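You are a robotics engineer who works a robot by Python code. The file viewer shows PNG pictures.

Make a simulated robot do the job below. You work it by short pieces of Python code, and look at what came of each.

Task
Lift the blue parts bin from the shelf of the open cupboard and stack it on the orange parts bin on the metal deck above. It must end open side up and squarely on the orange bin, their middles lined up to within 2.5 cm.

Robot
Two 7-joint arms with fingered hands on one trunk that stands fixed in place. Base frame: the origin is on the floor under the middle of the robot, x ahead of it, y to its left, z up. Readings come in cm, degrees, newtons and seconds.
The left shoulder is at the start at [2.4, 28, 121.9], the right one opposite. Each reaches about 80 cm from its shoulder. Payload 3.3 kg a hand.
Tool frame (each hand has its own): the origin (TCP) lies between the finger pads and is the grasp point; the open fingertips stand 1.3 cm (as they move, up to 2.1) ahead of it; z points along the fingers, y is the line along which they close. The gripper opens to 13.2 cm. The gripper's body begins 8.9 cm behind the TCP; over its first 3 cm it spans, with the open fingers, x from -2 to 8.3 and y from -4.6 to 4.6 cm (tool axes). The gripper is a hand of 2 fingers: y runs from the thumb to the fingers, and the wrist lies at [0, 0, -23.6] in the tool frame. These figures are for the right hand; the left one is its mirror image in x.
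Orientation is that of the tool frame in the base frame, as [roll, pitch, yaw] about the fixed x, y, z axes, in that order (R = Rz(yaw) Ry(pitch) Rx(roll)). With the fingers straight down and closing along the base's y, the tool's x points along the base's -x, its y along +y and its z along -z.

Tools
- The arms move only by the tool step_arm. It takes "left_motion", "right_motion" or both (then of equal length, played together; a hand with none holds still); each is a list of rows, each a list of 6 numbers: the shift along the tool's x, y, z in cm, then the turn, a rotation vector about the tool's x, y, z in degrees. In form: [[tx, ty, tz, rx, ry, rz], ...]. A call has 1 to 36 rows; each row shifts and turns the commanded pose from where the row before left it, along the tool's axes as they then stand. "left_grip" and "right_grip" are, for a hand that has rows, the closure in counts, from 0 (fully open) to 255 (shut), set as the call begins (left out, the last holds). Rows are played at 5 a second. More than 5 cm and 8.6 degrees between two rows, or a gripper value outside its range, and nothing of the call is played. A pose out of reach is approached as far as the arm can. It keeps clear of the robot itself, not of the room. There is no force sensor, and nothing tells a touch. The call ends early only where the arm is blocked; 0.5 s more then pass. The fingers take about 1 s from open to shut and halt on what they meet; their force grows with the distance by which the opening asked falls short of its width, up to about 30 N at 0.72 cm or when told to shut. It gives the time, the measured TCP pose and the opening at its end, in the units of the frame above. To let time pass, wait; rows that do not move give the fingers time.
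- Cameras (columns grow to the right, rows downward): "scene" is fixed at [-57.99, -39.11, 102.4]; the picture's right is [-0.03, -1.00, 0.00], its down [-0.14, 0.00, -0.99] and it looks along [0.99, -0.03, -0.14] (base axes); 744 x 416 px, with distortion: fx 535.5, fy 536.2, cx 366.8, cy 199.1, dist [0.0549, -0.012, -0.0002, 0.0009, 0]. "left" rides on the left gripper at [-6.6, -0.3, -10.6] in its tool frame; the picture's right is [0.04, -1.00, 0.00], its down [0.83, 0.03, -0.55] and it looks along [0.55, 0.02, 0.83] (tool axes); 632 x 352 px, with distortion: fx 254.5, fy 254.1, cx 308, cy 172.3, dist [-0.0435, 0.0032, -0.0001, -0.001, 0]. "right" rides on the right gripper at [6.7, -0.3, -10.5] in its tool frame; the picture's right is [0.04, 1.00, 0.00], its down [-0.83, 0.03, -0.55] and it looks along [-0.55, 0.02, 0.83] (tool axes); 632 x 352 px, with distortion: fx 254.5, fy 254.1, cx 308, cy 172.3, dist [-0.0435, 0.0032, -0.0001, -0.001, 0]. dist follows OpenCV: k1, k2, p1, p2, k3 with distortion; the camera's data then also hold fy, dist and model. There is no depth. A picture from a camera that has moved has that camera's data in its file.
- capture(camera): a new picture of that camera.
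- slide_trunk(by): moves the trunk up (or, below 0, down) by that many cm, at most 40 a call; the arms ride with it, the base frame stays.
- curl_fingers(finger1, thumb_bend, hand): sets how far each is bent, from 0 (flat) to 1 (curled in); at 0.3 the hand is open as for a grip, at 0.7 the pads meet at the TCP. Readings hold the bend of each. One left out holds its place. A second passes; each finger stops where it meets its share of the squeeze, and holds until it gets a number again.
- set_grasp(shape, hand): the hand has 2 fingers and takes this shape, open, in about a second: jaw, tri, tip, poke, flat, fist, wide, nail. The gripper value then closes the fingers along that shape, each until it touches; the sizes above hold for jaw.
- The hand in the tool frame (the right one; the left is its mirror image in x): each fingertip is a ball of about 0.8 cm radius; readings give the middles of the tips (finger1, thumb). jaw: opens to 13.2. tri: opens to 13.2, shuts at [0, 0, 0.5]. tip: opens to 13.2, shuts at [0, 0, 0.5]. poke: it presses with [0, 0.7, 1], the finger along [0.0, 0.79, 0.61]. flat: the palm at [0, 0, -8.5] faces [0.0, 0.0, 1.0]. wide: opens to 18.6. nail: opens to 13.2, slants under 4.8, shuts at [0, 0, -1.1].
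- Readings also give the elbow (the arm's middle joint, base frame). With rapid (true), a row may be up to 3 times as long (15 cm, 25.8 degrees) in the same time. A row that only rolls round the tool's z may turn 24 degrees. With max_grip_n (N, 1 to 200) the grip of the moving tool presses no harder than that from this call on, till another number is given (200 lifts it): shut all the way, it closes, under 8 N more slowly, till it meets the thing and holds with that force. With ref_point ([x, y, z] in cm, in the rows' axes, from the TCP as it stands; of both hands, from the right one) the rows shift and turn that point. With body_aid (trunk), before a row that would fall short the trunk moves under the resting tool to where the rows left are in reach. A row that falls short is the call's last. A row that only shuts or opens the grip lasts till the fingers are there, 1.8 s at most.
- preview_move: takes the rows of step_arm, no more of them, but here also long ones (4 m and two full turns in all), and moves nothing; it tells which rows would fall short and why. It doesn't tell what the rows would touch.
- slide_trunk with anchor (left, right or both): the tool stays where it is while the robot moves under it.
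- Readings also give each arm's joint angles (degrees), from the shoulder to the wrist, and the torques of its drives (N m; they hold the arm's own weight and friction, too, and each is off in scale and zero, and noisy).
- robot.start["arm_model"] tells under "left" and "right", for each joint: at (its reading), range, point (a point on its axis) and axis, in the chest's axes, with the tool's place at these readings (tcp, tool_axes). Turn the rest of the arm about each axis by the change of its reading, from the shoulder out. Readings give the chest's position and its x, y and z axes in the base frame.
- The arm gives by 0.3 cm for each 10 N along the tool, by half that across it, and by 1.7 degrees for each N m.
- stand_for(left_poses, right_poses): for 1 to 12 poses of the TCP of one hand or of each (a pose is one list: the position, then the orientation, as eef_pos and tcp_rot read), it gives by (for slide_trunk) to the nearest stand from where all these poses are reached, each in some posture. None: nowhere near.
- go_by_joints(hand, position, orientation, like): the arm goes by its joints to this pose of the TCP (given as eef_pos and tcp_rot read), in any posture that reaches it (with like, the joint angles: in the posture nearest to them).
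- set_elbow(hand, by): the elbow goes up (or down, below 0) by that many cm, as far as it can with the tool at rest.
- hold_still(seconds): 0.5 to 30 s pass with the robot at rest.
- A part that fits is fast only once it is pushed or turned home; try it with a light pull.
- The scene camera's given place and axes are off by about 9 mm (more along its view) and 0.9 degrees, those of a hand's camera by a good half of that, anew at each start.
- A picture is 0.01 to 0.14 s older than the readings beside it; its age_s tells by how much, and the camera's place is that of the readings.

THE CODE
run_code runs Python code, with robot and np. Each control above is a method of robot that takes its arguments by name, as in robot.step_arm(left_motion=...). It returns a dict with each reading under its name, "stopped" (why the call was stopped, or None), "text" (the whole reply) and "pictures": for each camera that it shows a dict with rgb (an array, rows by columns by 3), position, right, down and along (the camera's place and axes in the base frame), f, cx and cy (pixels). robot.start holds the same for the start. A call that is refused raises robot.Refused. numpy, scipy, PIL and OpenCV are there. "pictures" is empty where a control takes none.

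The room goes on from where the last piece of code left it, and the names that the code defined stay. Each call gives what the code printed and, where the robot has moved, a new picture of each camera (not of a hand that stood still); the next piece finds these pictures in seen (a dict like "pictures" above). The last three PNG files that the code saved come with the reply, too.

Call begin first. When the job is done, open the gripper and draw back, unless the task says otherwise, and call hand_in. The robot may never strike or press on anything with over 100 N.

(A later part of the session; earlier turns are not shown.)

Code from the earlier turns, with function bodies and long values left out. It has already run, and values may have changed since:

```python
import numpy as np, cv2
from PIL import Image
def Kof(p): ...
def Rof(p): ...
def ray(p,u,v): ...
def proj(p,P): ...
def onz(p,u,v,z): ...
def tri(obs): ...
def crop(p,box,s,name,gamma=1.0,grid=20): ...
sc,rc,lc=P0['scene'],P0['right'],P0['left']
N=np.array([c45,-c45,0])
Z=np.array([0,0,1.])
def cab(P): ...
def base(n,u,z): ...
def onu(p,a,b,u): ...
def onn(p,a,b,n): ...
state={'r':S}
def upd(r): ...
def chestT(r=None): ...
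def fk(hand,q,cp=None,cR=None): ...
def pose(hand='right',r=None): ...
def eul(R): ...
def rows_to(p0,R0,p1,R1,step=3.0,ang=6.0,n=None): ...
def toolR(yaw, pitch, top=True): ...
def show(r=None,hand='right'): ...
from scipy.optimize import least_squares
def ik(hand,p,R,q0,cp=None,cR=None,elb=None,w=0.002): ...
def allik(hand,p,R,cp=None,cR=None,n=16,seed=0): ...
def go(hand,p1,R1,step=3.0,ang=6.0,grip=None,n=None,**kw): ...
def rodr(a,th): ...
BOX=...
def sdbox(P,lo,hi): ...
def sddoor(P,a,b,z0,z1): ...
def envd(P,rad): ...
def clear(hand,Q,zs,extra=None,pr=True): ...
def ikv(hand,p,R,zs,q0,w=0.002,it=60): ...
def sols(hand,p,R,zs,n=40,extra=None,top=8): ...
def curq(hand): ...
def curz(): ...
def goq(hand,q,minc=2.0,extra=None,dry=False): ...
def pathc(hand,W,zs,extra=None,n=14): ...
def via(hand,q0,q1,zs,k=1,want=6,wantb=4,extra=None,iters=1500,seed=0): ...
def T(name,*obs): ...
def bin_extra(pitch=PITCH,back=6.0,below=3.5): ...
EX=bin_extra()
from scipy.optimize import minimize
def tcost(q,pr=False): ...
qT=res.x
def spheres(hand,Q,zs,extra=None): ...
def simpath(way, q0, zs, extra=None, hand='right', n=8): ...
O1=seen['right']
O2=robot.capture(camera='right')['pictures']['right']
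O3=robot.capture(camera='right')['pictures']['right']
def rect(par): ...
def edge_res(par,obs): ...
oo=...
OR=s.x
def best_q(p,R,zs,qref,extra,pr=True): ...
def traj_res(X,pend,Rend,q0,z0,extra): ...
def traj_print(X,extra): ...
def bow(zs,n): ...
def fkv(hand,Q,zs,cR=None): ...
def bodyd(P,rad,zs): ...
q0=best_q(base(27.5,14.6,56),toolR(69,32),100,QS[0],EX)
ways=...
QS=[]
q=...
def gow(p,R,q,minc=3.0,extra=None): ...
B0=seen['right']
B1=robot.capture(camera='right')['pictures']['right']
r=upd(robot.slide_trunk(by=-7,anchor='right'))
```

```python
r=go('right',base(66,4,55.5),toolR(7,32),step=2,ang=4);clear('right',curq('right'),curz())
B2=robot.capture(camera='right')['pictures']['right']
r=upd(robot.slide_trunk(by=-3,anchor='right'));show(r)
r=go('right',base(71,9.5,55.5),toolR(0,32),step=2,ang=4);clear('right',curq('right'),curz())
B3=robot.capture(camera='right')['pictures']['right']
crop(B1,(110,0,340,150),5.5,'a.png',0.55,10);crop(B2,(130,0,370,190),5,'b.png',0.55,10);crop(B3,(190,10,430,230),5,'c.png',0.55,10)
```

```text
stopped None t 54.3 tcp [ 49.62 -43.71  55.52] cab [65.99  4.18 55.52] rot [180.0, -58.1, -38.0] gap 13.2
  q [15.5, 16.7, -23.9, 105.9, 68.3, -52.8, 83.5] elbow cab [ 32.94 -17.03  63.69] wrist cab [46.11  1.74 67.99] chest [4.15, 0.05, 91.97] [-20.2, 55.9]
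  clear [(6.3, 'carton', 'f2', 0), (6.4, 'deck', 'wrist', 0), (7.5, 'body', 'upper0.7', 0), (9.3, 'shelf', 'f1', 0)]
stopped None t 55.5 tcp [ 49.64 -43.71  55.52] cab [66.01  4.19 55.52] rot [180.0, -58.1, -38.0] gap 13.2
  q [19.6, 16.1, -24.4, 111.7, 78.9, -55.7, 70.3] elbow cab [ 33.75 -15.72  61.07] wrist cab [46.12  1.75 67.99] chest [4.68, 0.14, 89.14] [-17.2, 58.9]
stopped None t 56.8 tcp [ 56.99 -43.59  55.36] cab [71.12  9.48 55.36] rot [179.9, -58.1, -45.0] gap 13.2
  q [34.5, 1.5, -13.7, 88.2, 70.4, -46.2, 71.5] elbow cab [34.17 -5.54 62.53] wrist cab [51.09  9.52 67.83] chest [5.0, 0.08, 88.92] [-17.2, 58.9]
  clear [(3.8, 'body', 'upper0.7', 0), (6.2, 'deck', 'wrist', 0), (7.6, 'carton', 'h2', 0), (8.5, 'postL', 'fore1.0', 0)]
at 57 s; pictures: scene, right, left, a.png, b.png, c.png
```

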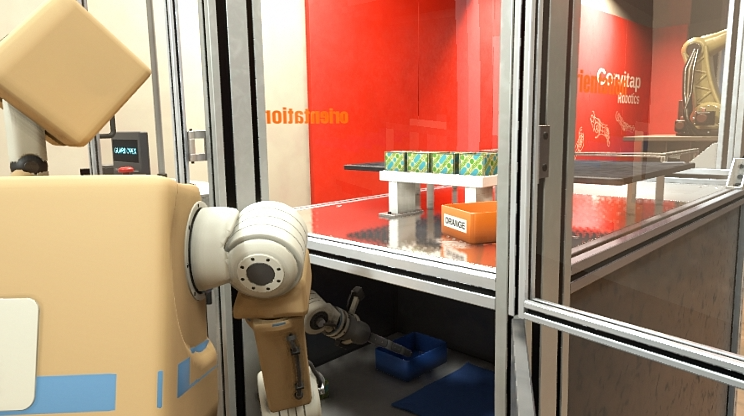

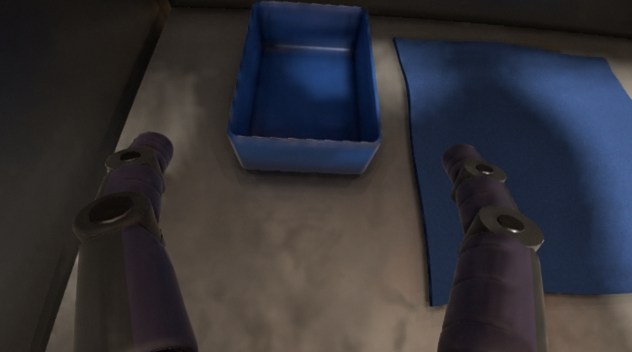

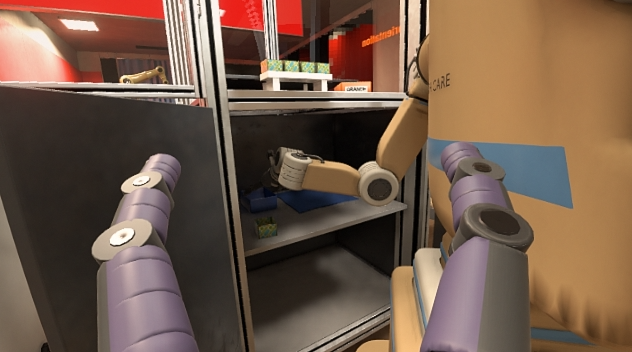

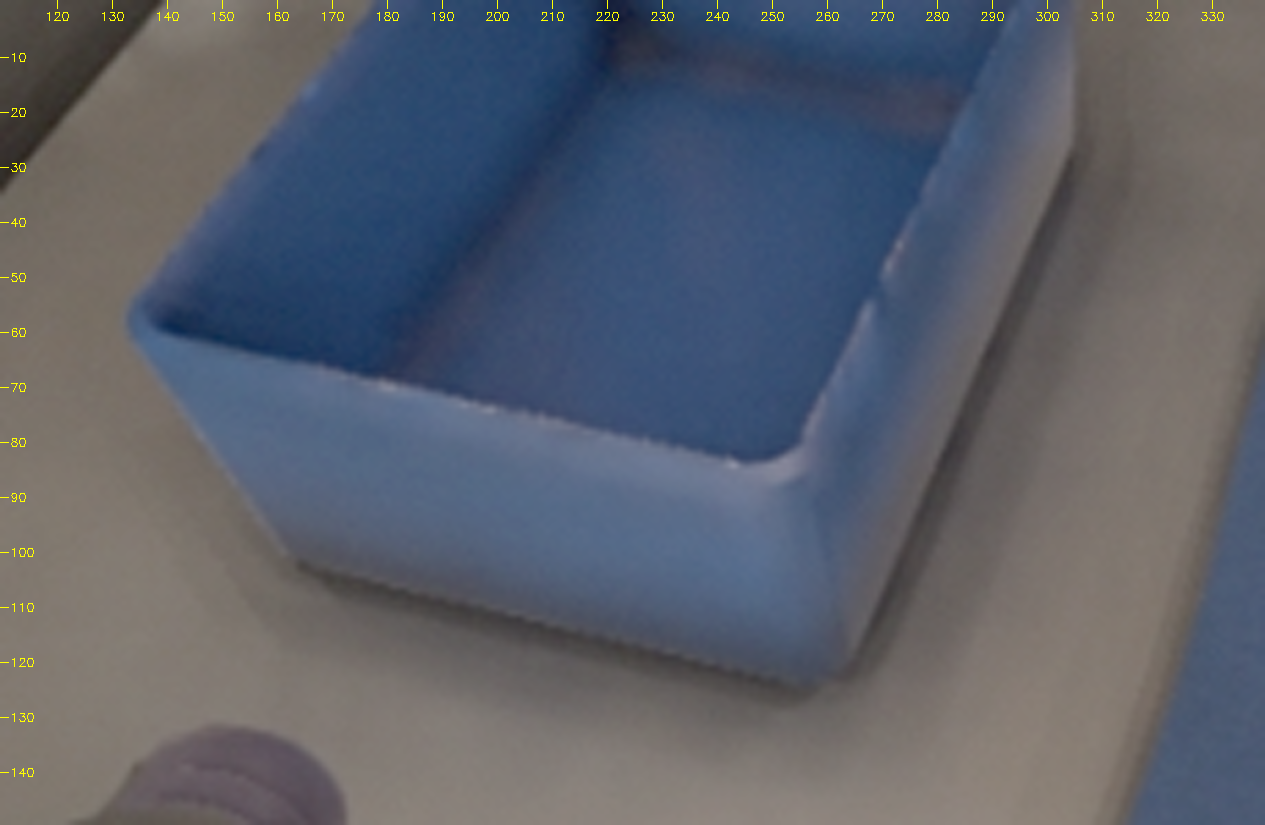

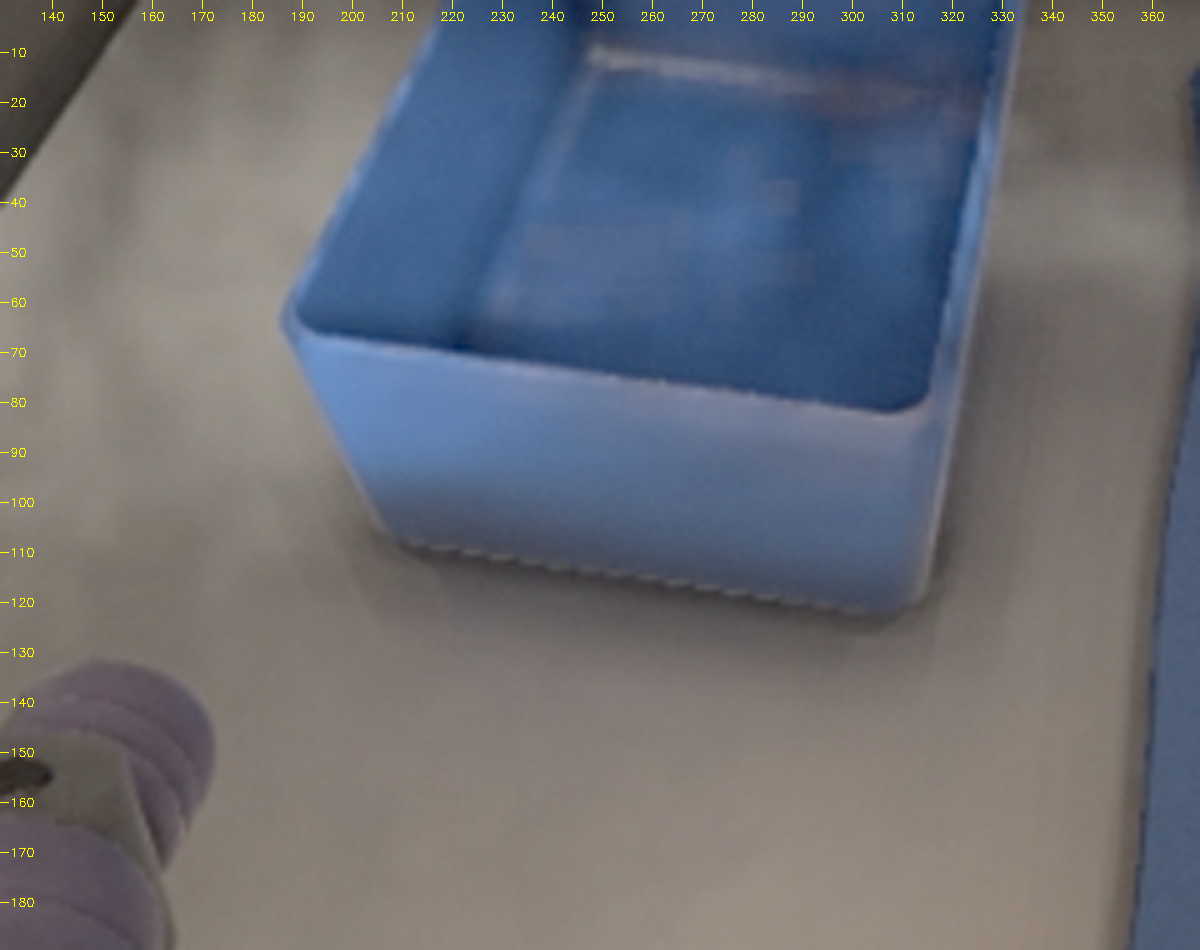

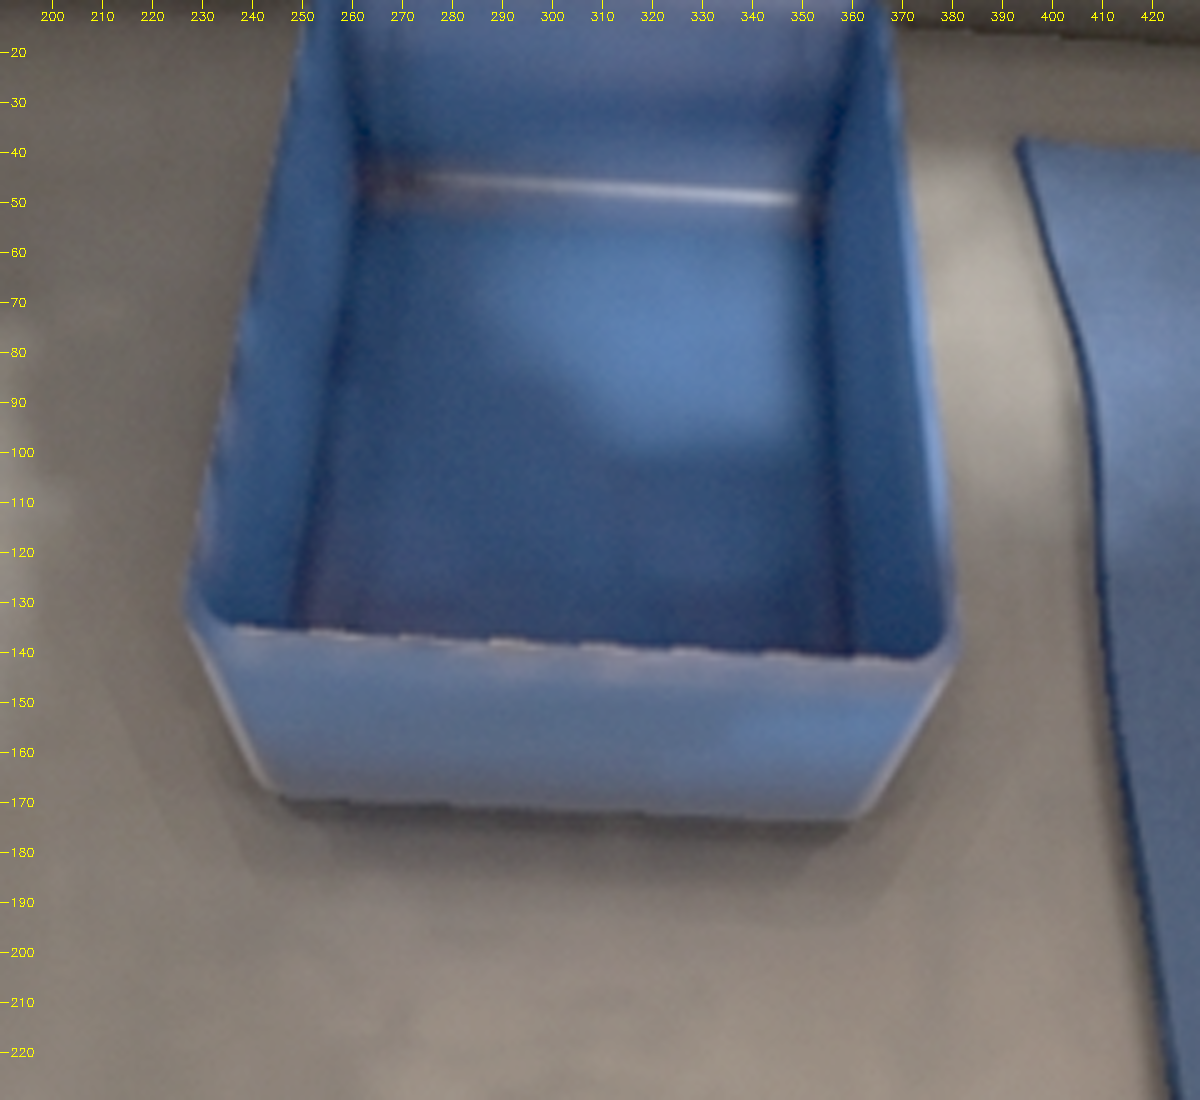

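```python
r=upd(robot.hold_still(seconds=2))
B4=robot.capture(camera='right')['pictures']['right'];S4=robot.capture(camera='scene')['pictures']['scene']
print('diff B3/B4',np.abs(B4['rgb'].astype(int)-B3['rgb']).mean())
a=crop(sc,(280,300,500,416),5,'a.png',0.55);b=crop(S4,(280,300,500,416),5,'a.png',0.55)
Image.fromarray(np.vstack([a,b])).save('a.png')
crop(B4,(200,0,420,190),5.5,'b.png',0.55,10)
for nm,p,pts in [('B0',B0,[(305,71),(225,40)]),('B1',B1,[(258,124),(163,102)]),('B2',B2,[(309,122),(209,108)]),('B3',B3,[(361,174),(244,169)])]:
    print(nm,[cab(onz(p,*q,45.5)) for q in pts])
print('cloth corner',cab(onz(B0,343,110,45.5)),cab(onz(B1,308,169,45.5)),cab(onz(B3,431,306,45.5)))
T('cloth',(B0,343,110),(B1,308,169),(B3,431,306))
```

```text
diff B3/B4 4.073391649884925
B0 [array([69.29,  6.65, 45.5 ]), array([69.87, 17.38, 45.5 ])]
B1 [array([69.07,  6.54, 45.5 ]), array([69.3 , 16.94, 45.5 ])]
B2 [array([75.67,  4.98, 45.5 ]), array([75.74, 15.3 , 45.5 ])]
B3 [array([75.09,  4.28, 45.5 ]), array([75.23, 14.86, 45.5 ])]
cloth corner [65.98  0.88 45.5 ] [65.45  0.6  45.5 ] [64.34 -0.37 45.5 ]
cloth [64.48  0.55 47.43] [0.1, 0.12, 0.03]
at 59 s; pictures: scene, a.png, b.png
```

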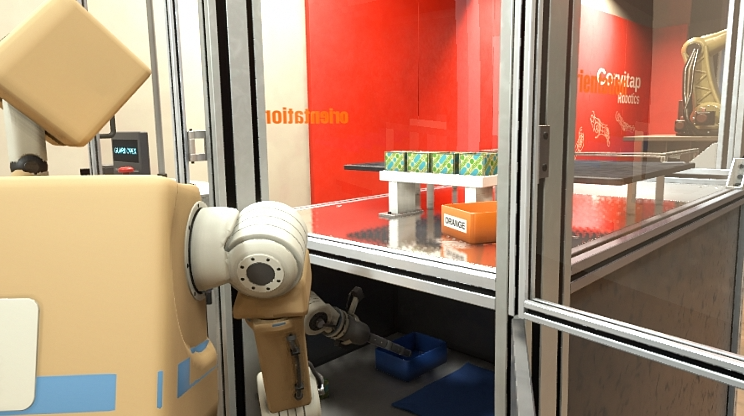

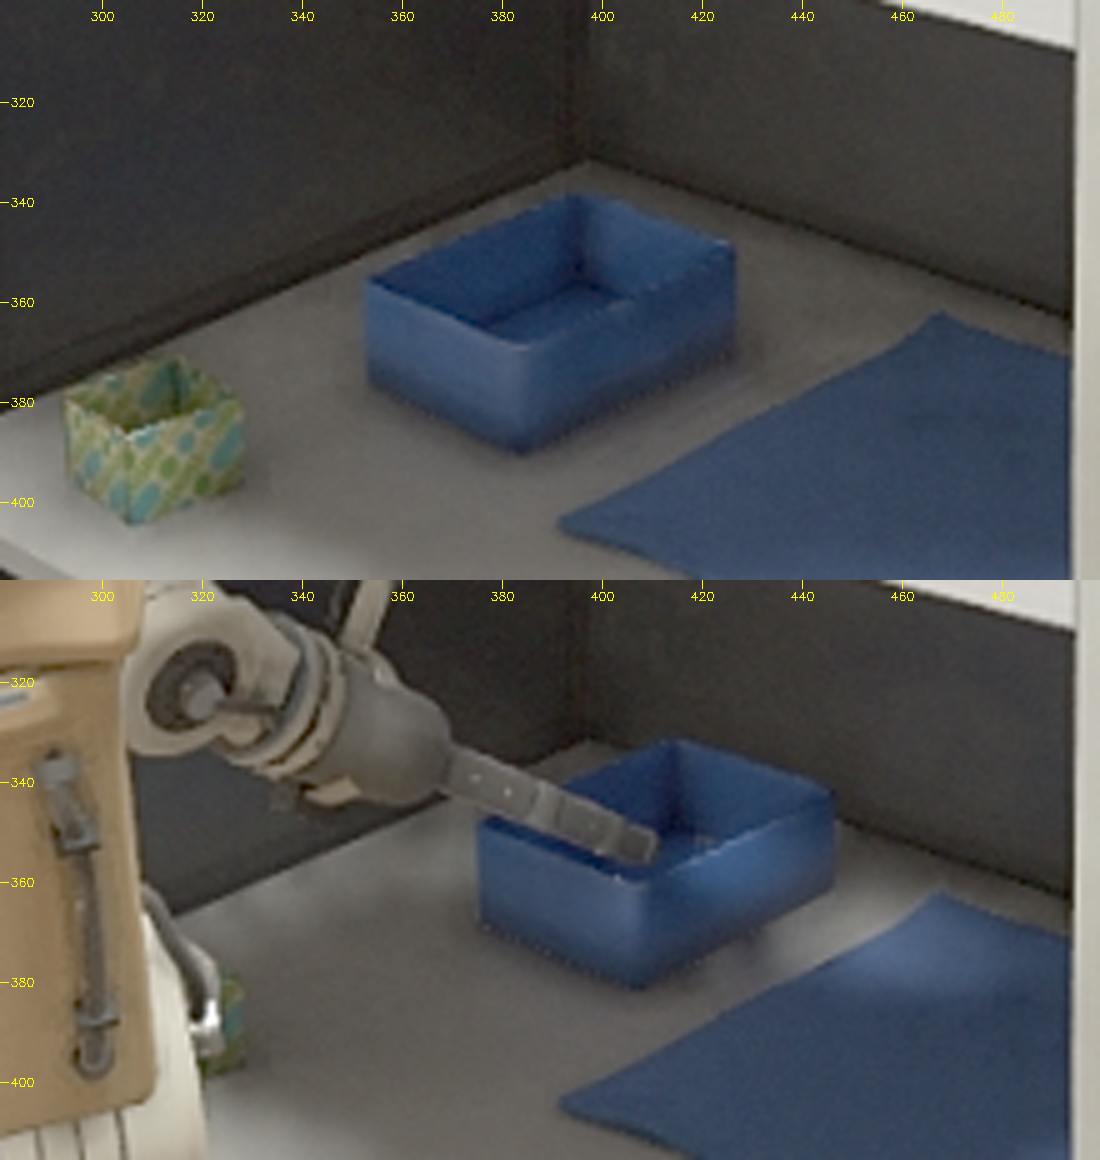

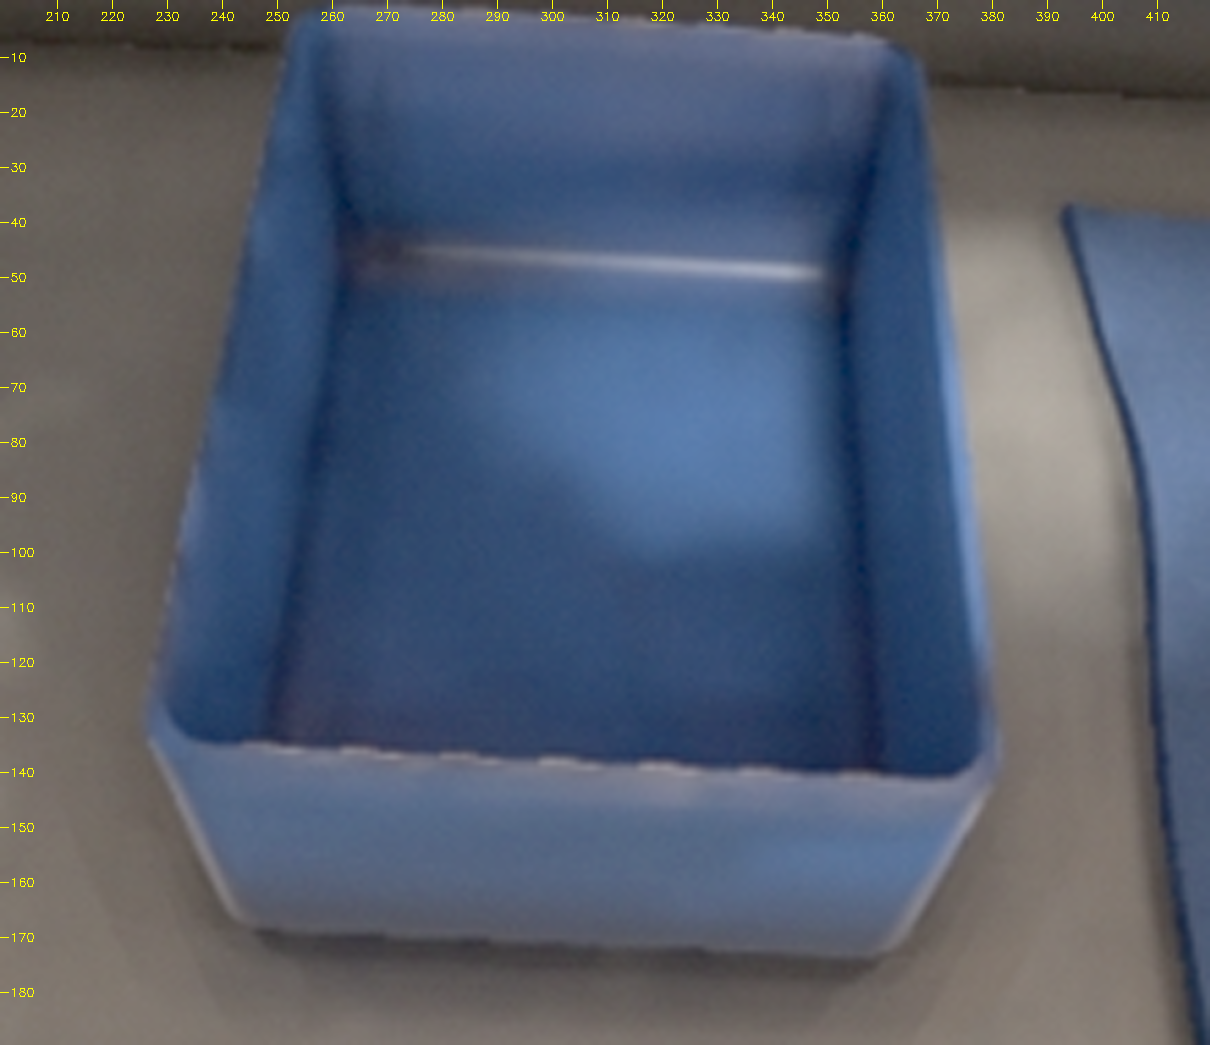

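```python
bo=[(B2,'L',215.5,2),(B2,'L',188.5,56),(B2,'F',200,69.3),(B2,'F',300,83.7),
    (B3,'L',249.5,15),(B3,'L',227.5,124),(B3,'R',367.7,16),(B3,'R',380.7,128),(B3,'F',242,137),(B3,'F',368,143.7),(B4,'B',265,0.8),(B4,'B',355,5.5)]
s=least_squares(edge_res,[81,10,52,0,15,10.5],args=(bo,));print(s.x,np.round(s.fun,1))
s=least_squares(lambda x:edge_res(list(x)+[15.06,10.55],bo),[81,10,52,0]);print(s.x,np.round(s.fun,1));BL=np.r_[s.x,15.06,10.55]
for p,pts in [(B2,[(220,109.5),(295,121.5)]),(B3,[(255,169.5),(350,173.7)])]:
    print([cab(onn(p,*q,BL[0]-7.53)) for q in pts])
T('floor corner',(B2,248,11),(B3,263,45))
print('back wall',cab(onz(B4,390,15.5,47)),'carton')
T('carton BL top',(B0,133,61),(B1,42,164))
# fingertips in the picture against the given camera place
p,R=pose();tips=[p+R@np.array(t) for t in state['r']['right_fingertips']];print(proj(B4,tips))
crop(B4,(100,110,520,260),3.5,'a.png',0.5,10)
```

```text
[81.64  9.49 52.21 -0.81 14.71 10.31] [-0.9 -0.1 -0.2 -0.8 -0.1  0.6 -0.1  0.   0.8 -0.1 -0.1  0.1]
[81.99  9.5  51.95 -0.81] [-1.3 -0.6  0.4 -0.2  0.2  1.2 -0.2 -0.1  0.5 -0.3 -0.5 -0.4]
[array([74.46, 13.27, 47.26]), array([74.46,  6.19, 46.96])]
[array([74.46, 13.54, 47.12]), array([74.46,  5.57, 46.87])]
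floor corner [89.17 14.25 47.28] [0.01, 0.01]
back wall [95.89 -0.63 47.  ] carton
carton BL top [58.76 17.67 51.34] [0.0, 0.0]
[[445.28 161.54]
 [155.25 152.61]]
at 59 s; pictures: a.png
```

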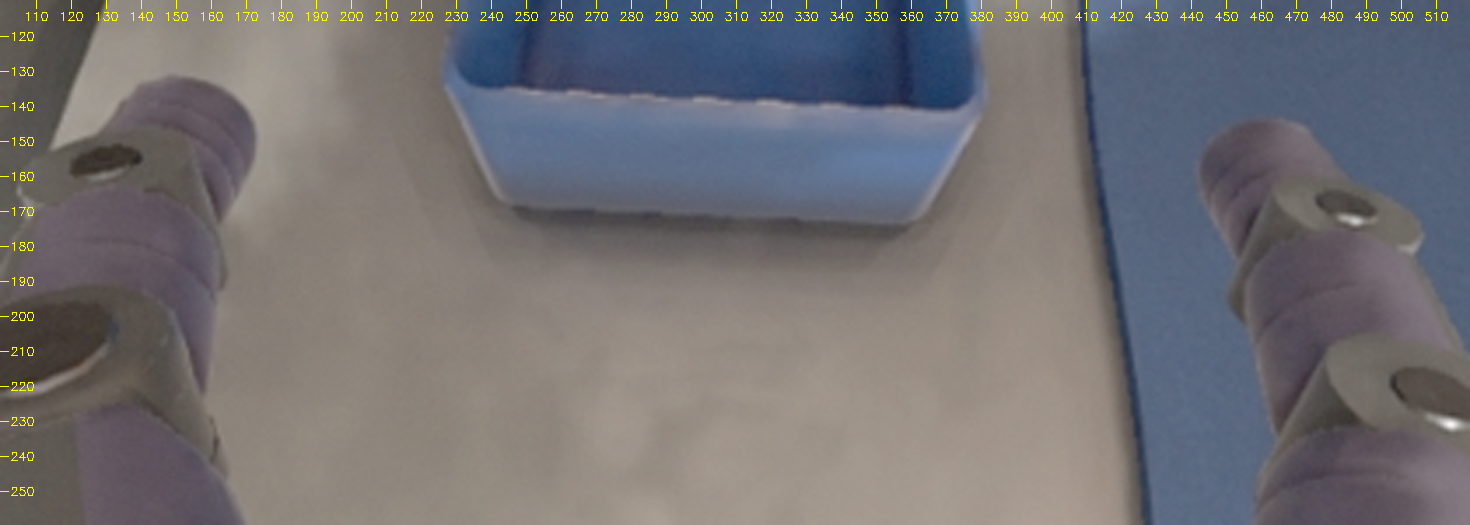

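```python
z6=[[0,0,0,0,0,0]]*3
r=upd(robot.step_arm(right_motion=z6,right_grip=55));print(r['right_finger_gap'],r['right_fingertips'],r['right_bend'])
F1=robot.capture(camera='right')['pictures']['right']
crop(F1,(80,100,560,352),3.2,'a.png',0.5,10)
crop(B4,(80,100,560,352),3.2,'b.png',0.5,10)
```

```text
10.03 [[0.04, 5.91, 0.45], [0.05, -6.06, 0.59]] [0.39, 0.41]
at 60 s; pictures: scene, right, a.png, b.png
```

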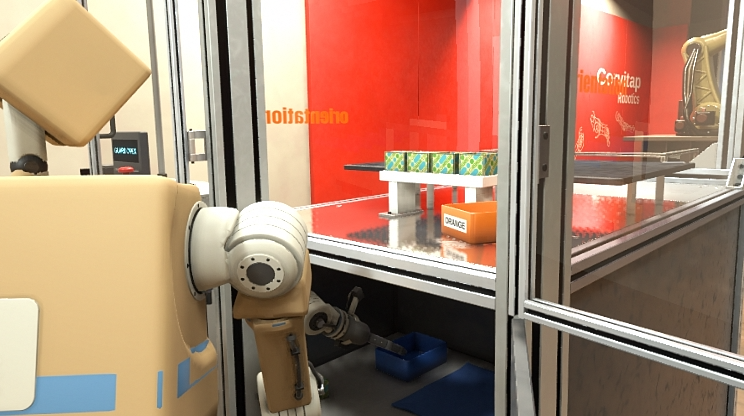

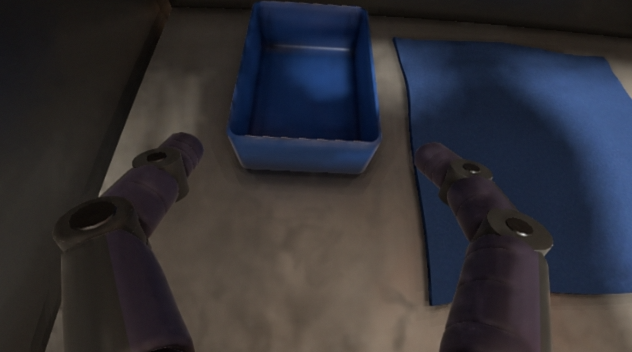

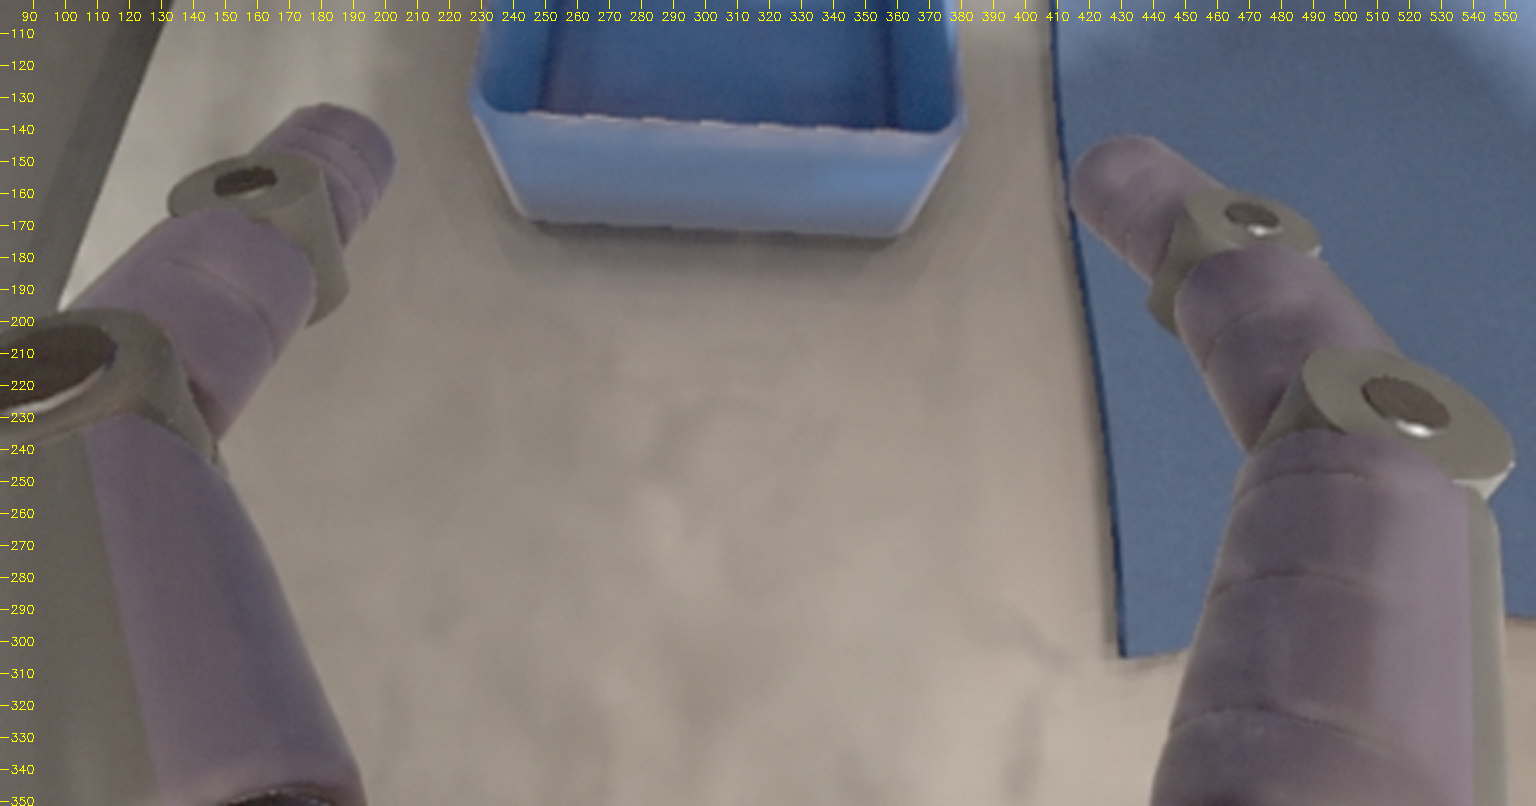

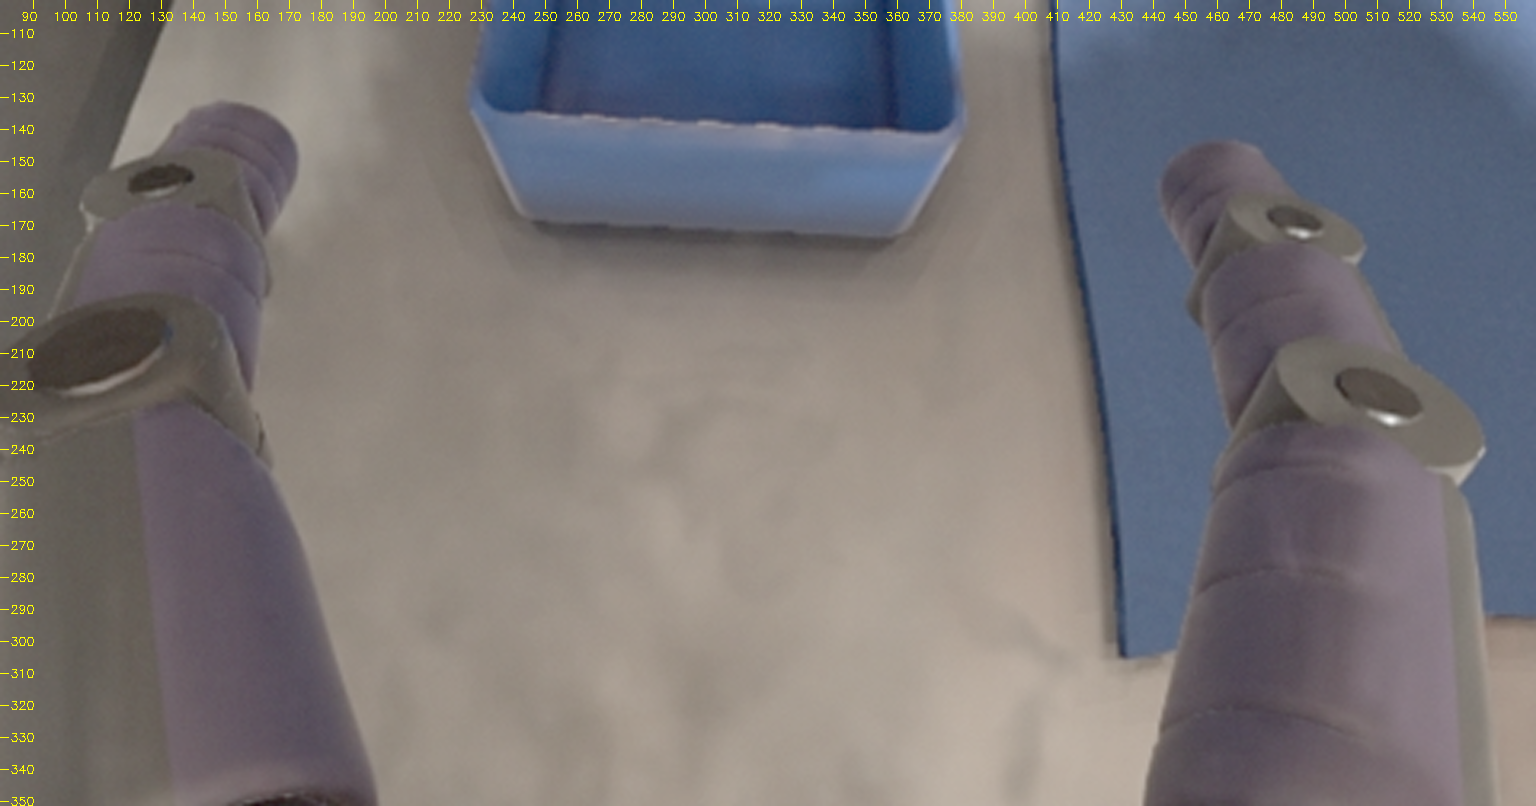

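```python
def corr(p):
    q=dict(p);q['position']=np.array(p['position'])+0.65*np.array(p['along'])-0.34*np.array(p['right']);return q
def cobs(o): return [(corr(a[0]),)+tuple(a[1:]) for a in o]
p,R=pose();print(proj(corr(F1),[p+R@np.array(t) for t in state['r']['right_fingertips']]))
s=least_squares(edge_res,OR,args=(cobs(oo),));OR2=s.x;print('orange',s.x,np.abs(s.fun).max())
s=least_squares(edge_res,BL,args=(cobs(bo),));print('blue free',s.x,np.abs(s.fun).max())
s=least_squares(lambda x:edge_res(list(x)+list(OR2[4:]),cobs(bo)),BL[:4]);BL2=np.r_[s.x,OR2[4:]];print('blue',BL2,np.abs(s.fun).max())
STAND=T('stand top corner',*cobs([(O1,237,91.5),(O2,232,139),(O3,217,41)]))
BOX['shelf']=([49,-38,43],[100,27,46.6]);BOX['carton']=([53.5,12.5,46],[60,19.5,51]);BOX['deck']=([42,-47,80.3],[150,35,85.3])
PITCH=40;EX=bin_extra(40,6.3,3.6)
pg=base(BL2[0]-1.3,BL2[1],BL2[2]-1.3);print(cab(pg))
for z_ in (89,86,83):
    print('zs',z_)
    q,e,_=ikv('right',*pose(),z_,curq('right'))
    simpath([pose(),(pg+4.5*Z-4*N,toolR(BL2[3],40)),(pg,toolR(BL2[3],40)),(pg+5*Z,toolR(BL2[3],40))],q,z_)
```

```text
[[432.84 160.71]
 [185.16 150.78]]
orange [ 64.79 -22.7   90.08 -26.38  14.87  10.42] 1.1859451506285579
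blue free [81.92  9.82 51.59 -0.82 14.74 10.33] 1.059794491408998
blue [82.05  9.82 51.5  -0.82 14.87 10.42] 1.2291806848661757
stand top corner [ 69.15 -17.48  93.94] [0.07, 0.09, 0.02]
[80.75  9.82 50.2 ]
zs 89
0 err 0.0 q [ 46.   4.  -4.  70.  56. -53.  79.] elbow [38. -3. 66.]
  clear [(4.2, 'body', 'upper0.7', 0), (5.3, 'deck', 'upper0.7', 7), (6.4, 'carton', 'h2', 0), (6.8, 'shelf', 'f2', 7)]
1 err 0.01 q [ 51.   5.   3.  50.  39. -41.  92.] elbow [40. -3. 68.]
  clear [(2.3, 'shelf', 'f1', 7), (3.4, 'deck', 'upper0.7', 7), (6.2, 'body', 'upper0.7', 0), (8.3, 'wallL', 'f2', 0)]
2 err 0.0 q [ 52.   6.  -0.  59.  46. -50.  85.] elbow [41. -3. 69.]
  clear [(2.9, 'shelf', 'f2', 0), (3.0, 'deck', 'upper0.7', 7), (7.3, 'body', 'upper0.7', 0), (8.3, 'wallL', 'f2', 0)]
zs 86
0 err 0.0 q [ 49.   4.  -5.  74.  64. -56.  70.] elbow [39. -2. 64.]
  clear [(4.6, 'body', 'upper0.7', 0), (5.4, 'deck', 'wrist', 7), (6.4, 'carton', 'h2', 0), (6.8, 'shelf', 'f2', 7)]
1 err 0.0 q [ 52.   4.   4.  58.  45. -46.  84.] elbow [40. -2. 65.]
  clear [(2.3, 'shelf', 'f1', 7), (5.7, 'deck', 'upper0.7', 7), (6.5, 'body', 'upper0.7', 0), (7.5, 'postL', 'fore1.0', 0)]
2 err 0.0 q [ 55.   5.  -0.  64.  53. -54.  77.] elbow [41. -2. 66.]
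  clear [(2.9, 'shelf', 'f2', 0), (4.7, 'deck', 'upper0.7', 7), (7.2, 'body', 'upper0.7', 0), (8.3, 'wallL', 'f2', 0)]
zs 83
0 err 0.0 q [ 54.   2.  -3.  78.  73. -57.  57.] elbow [40. -0. 62.]
  clear [(4.5, 'body', 'upper0.7', 0), (5.4, 'deck', 'wrist', 7), (6.1, 'postL', 'fore1.0', 7), (6.4, 'carton', 'h2', 0)]
1 err 0.0 q [ 55.   2.   6.  64.  51. -49.  73.] elbow [40. -1. 62.]
  clear [(2.3, 'shelf', 'f1', 7), (6.0, 'deck', 'wrist', 0), (6.4, 'postL', 'fore1.0', 0), (6.6, 'body', 'upper0.7', 0)]
2 err 0.0 q [ 59.   4.   1.  68.  61. -56.  65.] elbow [42. -0. 64.]
  clear [(2.9, 'shelf', 'f1', 0), (4.9, 'deck', 'wrist', 7), (7.1, 'body', 'upper0.7', 0), (7.6, 'postL', 'fore1.0', 7)]
at 60 s; pictures: none, as the robot has not moved
```

```python
res=minimize(tcost,qT,method='Powell',options={'maxfev':3000});res=minimize(tcost,res.x,method='BFGS',options={'maxiter':60});tcost(res.x,True);qT2=res.x
wout=[(base(80.7,9.8,55),-1,86),(base(74,5,55),2,86),(base(74,5,55),2,91),(base(67,1,55),6,91),(base(67,1,55),6,96),(base(60,-2,55.5),12,96),(base(60,-2,55.5),12,101),(base(52,-2,56),24,101),(base(44,3,56),38,101),(base(36,9,56),54,101),(base(27.5,14.6,56),69,101),(base(27.5,14.6,56),69,104)]
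q=np.array([55,5,0,64,53,-54,77.]);QO=[]
for p,y,z_ in wout:
    q=best_q(p,toolR(y,40),z_,q,EX);QO.append(q)
```

```text
[-21.  26. -45. 121.  22. -33.  89.] tcp [27.52 11.38 53.93] [ 27.51 -11.41  53.93] yaw 74.1 front 6.3 body 2.1 ee 0.08
zs 86 q [ 56.   0.   9.  64.  54. -48.  67.] elbow [40.  0. 67.] err 0.0
  clear [(4.5, 'shelf', 'bin', 0), (4.9, 'deck', 'upper0.7', 0), (6.8, 'body', 'upper0.7', 0), (7.8, 'postL', 'fore1.0', 0)]
zs 86 q [ 42.  -4.   9.  94.  68. -55.  46.] elbow [35. -2. 62.] err 0.0
  clear [(3.9, 'body', 'upper0.7', 0), (4.5, 'shelf', 'bin', 0), (5.1, 'deck', 'wrist', 0), (8.1, 'carton', 'bin', 0)]
zs 91 q [ 34.  -1.   8.  86.  52. -51.  66.] elbow [34. -6. 65.] err 0.0
  clear [(3.6, 'body', 'upper0.7', 0), (4.5, 'shelf', 'bin', 0), (5.1, 'deck', 'wrist', 0), (8.1, 'carton', 'bin', 0)]
zs 91 q [ 18.   1.   2. 109.  60. -59.  61.] elbow [ 29. -12.  62.] err 0.01
  clear [(3.0, 'body', 'upper0.7', 0), (4.5, 'shelf', 'bin', 0), (5.1, 'deck', 'wrist', 0), (7.0, 'carton', 'bin', 0)]
zs 96 q [ 12.   1.   4. 100.  42. -51.  79.] elbow [ 27. -14.  67.] err 0.0
  clear [(3.0, 'body', 'upper0.7', 0), (4.5, 'shelf', 'bin', 0), (5.1, 'deck', 'wrist', 0), (7.0, 'carton', 'bin', 0)]
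zs 96 q [ -5.   1.   3. 118.  37. -53.  81.] elbow [ 21. -20.  67.] err 0.01
  clear [(3.0, 'body', 'upper0.7', 0), (4.6, 'deck', 'wrist', 0), (5.0, 'shelf', 'bin', 0), (7.3, 'carton', 'f2', 0)]
zs 101 q [ -7.   1.   5. 106.  28. -44.  91.] elbow [ 20. -20.  72.] err 0.0
  clear [(3.0, 'body', 'upper0.7', 0), (4.6, 'deck', 'wrist', 0), (5.0, 'shelf', 'bin', 0), (7.3, 'carton', 'f2', 0)]
zs 101 q [-24.   4.   1. 119.  19. -40.  95.] elbow [ 15. -27.  74.] err 0.0
  clear [(3.8, 'body', 'upper0.7', 0), (5.5, 'shelf', 'bin', 0), (6.2, 'deck', 'wrist', 0), (6.8, 'carton', 'bin', 0)]
zs 101 q [-30.   4.  -9. 123.  17. -36.  89.] elbow [ 13. -28.  76.] err 0.0
  clear [(3.4, 'body', 'upper0.7', 0), (5.3, 'carton', 'bin', 0), (5.5, 'shelf', 'bin', 0), (9.1, 'deck', 'cam', 0)]
zs 101 q [ -6.  33. -64. 121.  55. -40.  96.] elbow [ 29. -30.  76.] err 0.0
  clear [(2.4, 'body', 'fore1.0', 0), (7.1, 'deck', 'upper1.0', 0), (7.3, 'shelf', 'bin', 0), (7.5, 'doorR', 'upper1.0', 0)]
zs 101 q [  5.  28. -80. 118.  55. -42.  93.] elbow [ 30. -25.  74.] err 0.0
  clear [(0.6, 'body', 'fore1.0', 0), (6.8, 'deck', 'upper1.0', 0), (8.0, 'postL', 'bin', 0), (8.6, 'doorL', 'bin', 0)]
zs 104 q [  1.  27. -74. 110.  46. -37.  99.] elbow [ 29. -26.  77.] err 0.0
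  clear [(0.9, 'body', 'h1', 0), (7.1, 'deck', 'upper1.0', 0), (8.0, 'postL', 'bin', 0), (8.6, 'doorL', 'bin', 0)]
at 60 s; pictures: none, as the robot has not moved
```

```python
r=upd(robot.step_arm(right_motion=z6,right_grip=8));print(r['right_finger_gap'])
r=upd(robot.slide_trunk(by=-3,anchor='right'));show(r)
RG=toolR(BL2[3],40)
r=go('right',pg+4.5*Z-2.5*N,RG,step=1.5,ang=3);clear('right',curq('right'),curz())
B5=robot.capture(camera='right')['pictures']['right']
def overlay(p,pars,box,s,name,gamma=0.55,H=4.9):
    c=crop(p,box,s,name,gamma,10).copy()
    for par,col in pars:
        cc,h,l,L,Wd=rect(par)
        cs=[cc+a*h*L/2+b*l*Wd/2 for a,b in [(-1,1),(1,1),(1,-1),(-1,-1),(-1,1)]]
        pts=np.vstack([np.linspace(cs[i],cs[i+1],15) for i in range(4)]+[np.linspace(cs[3],cs[4],15)-H*Z])
        for u,v in proj(p,pts): cv2.circle(c,(int((u-box[0]+.5)*s),int((v-box[1]+.5)*s)),2,col,-1)
    Image.fromarray(c).save(name)
overlay(corr(B5),[(BL2,(255,0,0))],(120,30,500,330),3.6,'a.png')
```

```text
12.85
stopped None t 62.7 tcp [ 56.85 -43.59  55.52] cab [71.02  9.38 55.52] rot [-179.8, -58.2, -45.3] gap 12.85
  q [38.5, 1.0, -13.7, 94.3, 78.8, -48.5, 60.0] elbow cab [34.8  -4.56 60.06] wrist cab [50.96  9.4  67.96] chest [5.6, 0.13, 85.93] [-14.2, 61.9]
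stopped None t 64.2 tcp [ 62.34 -48.42  54.49] cab [78.32  9.84 54.49] rot [179.6, -49.6, -45.3] gap 12.85
  q [51.9, 1.9, -0.2, 73.7, 62.8, -54.3, 66.1] elbow cab [39.53 -1.34 64.2 ] wrist cab [60.35 10.1  69.79] chest [5.61, 0.12, 85.96] [-14.2, 61.9]
  clear [(4.1, 'deck', 'wrist', 0), (6.5, 'body', 'upper0.7', 0), (7.2, 'postL', 'fore1.0', 0), (8.2, 'shelf', 'f1', 0)]
at 64 s; pictures: scene, right, left, a.png
```

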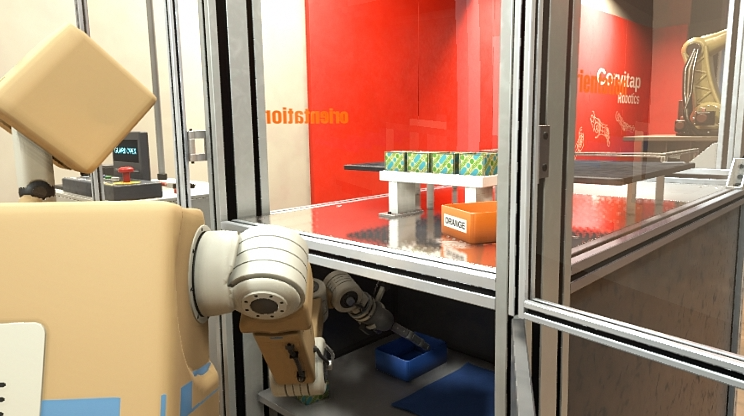

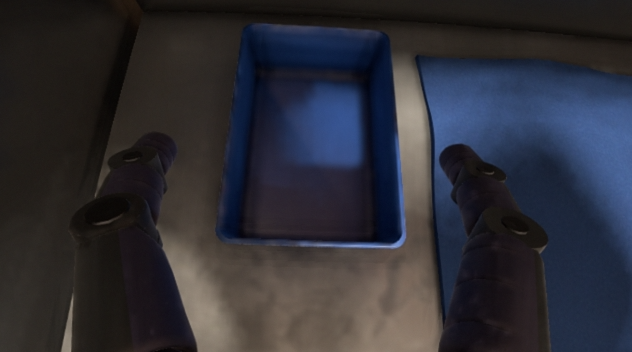

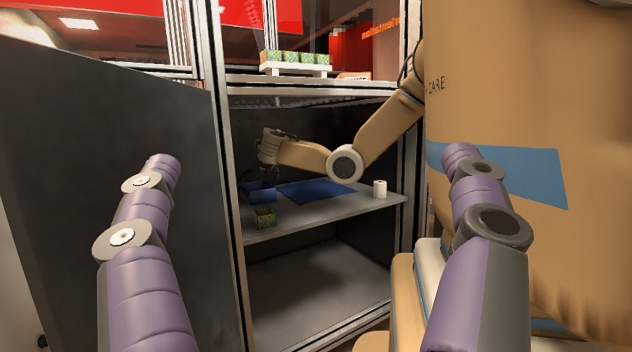

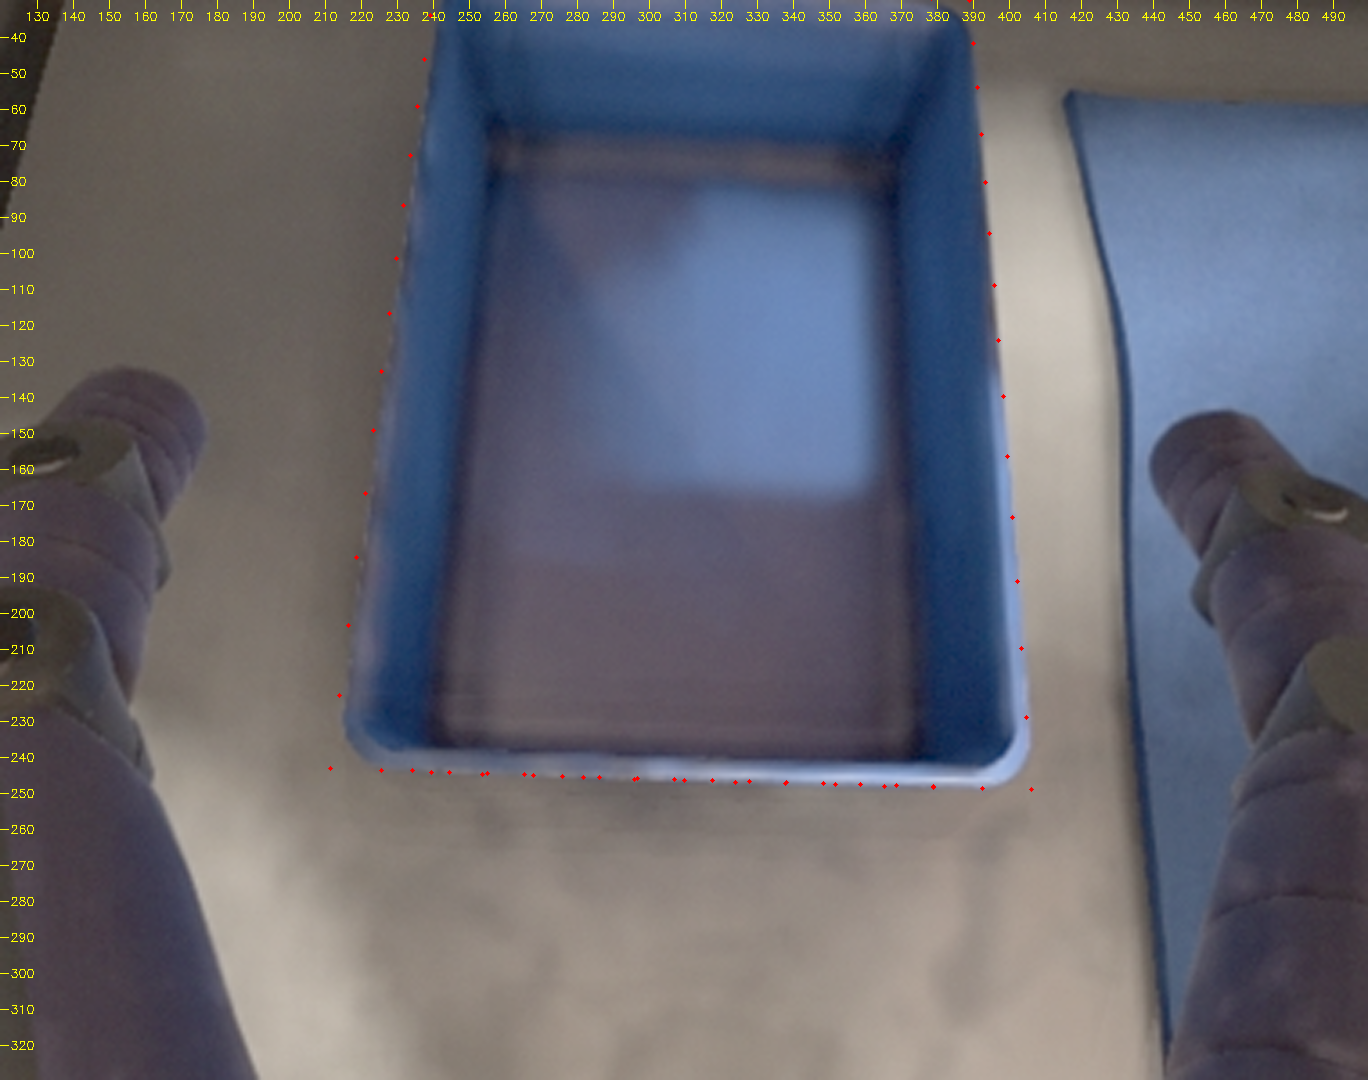

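```python
bo2=bo+[(B5,'L',240.3,40),(B5,'L',215.7,222),(B5,'R',389.8,45),(B5,'R',405.3,228),(B5,'F',235,243.3),(B5,'F',388,248.2)]
s=least_squares(edge_res,BL2,args=(cobs(bo2),));print('blue free',s.x,np.round(s.fun,1));BL3=s.x
pg=base(BL3[0]-1.2,BL3[1],BL3[2]-1.35);RG=toolR(BL3[3],40)
r=go('right',pg+2.5*Z-0.5*N,RG,step=1.0)
r=go('right',pg,RG,step=0.7);clear('right',curq('right'),curz())
B6=robot.capture(camera='right')['pictures']['right']
overlay(corr(B6),[(BL3,(255,0,0))],(100,0,520,352),3.1,'a.png')
crop(robot.capture(camera='scene')['pictures']['scene'],(300,260,500,416),6,'b.png',0.55)
```

```text
blue free [82.02  9.79 51.52 -0.85 14.79 10.36] [-1.6 -0.9 -0.4 -1.  -0.5  0.2 -0.2 -0.1  0.6 -0.2 -0.1  0.1  0.9  0.6
 -0.4  0.5  0.4  0.1]
stopped None t 65.2 tcp [ 63.72 -49.82  52.87] cab [80.28  9.83 52.87] rot [180.0, -50.0, -45.9] gap 12.85
  q [52.8, 2.0, 4.3, 67.4, 53.2, -50.0, 72.9] elbow cab [40.13 -1.49 64.41] wrist cab [62.21 10.11 68.04] chest [5.62, 0.11, 85.96] [-14.2, 61.9]
stopped None t 66.5 tcp [ 64.05 -50.24  50.03] cab [80.82  9.77 50.03] rot [-179.9, -50.0, -45.7] gap 12.85
  q [52.2, 1.6, 7.4, 62.2, 46.8, -44.9, 77.9] elbow cab [39.86 -1.24 64.4 ] wrist cab [62.74  9.94 65.2 ] chest [5.62, 0.11, 85.96] [-14.2, 61.9]
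  clear [(3.7, 'shelf', 'f1', 0), (6.0, 'deck', 'upper0.7', 0), (6.6, 'body', 'upper0.7', 0), (8.2, 'wallL', 'f2', 0)]
at 66 s; pictures: scene, right, a.png, b.png
```

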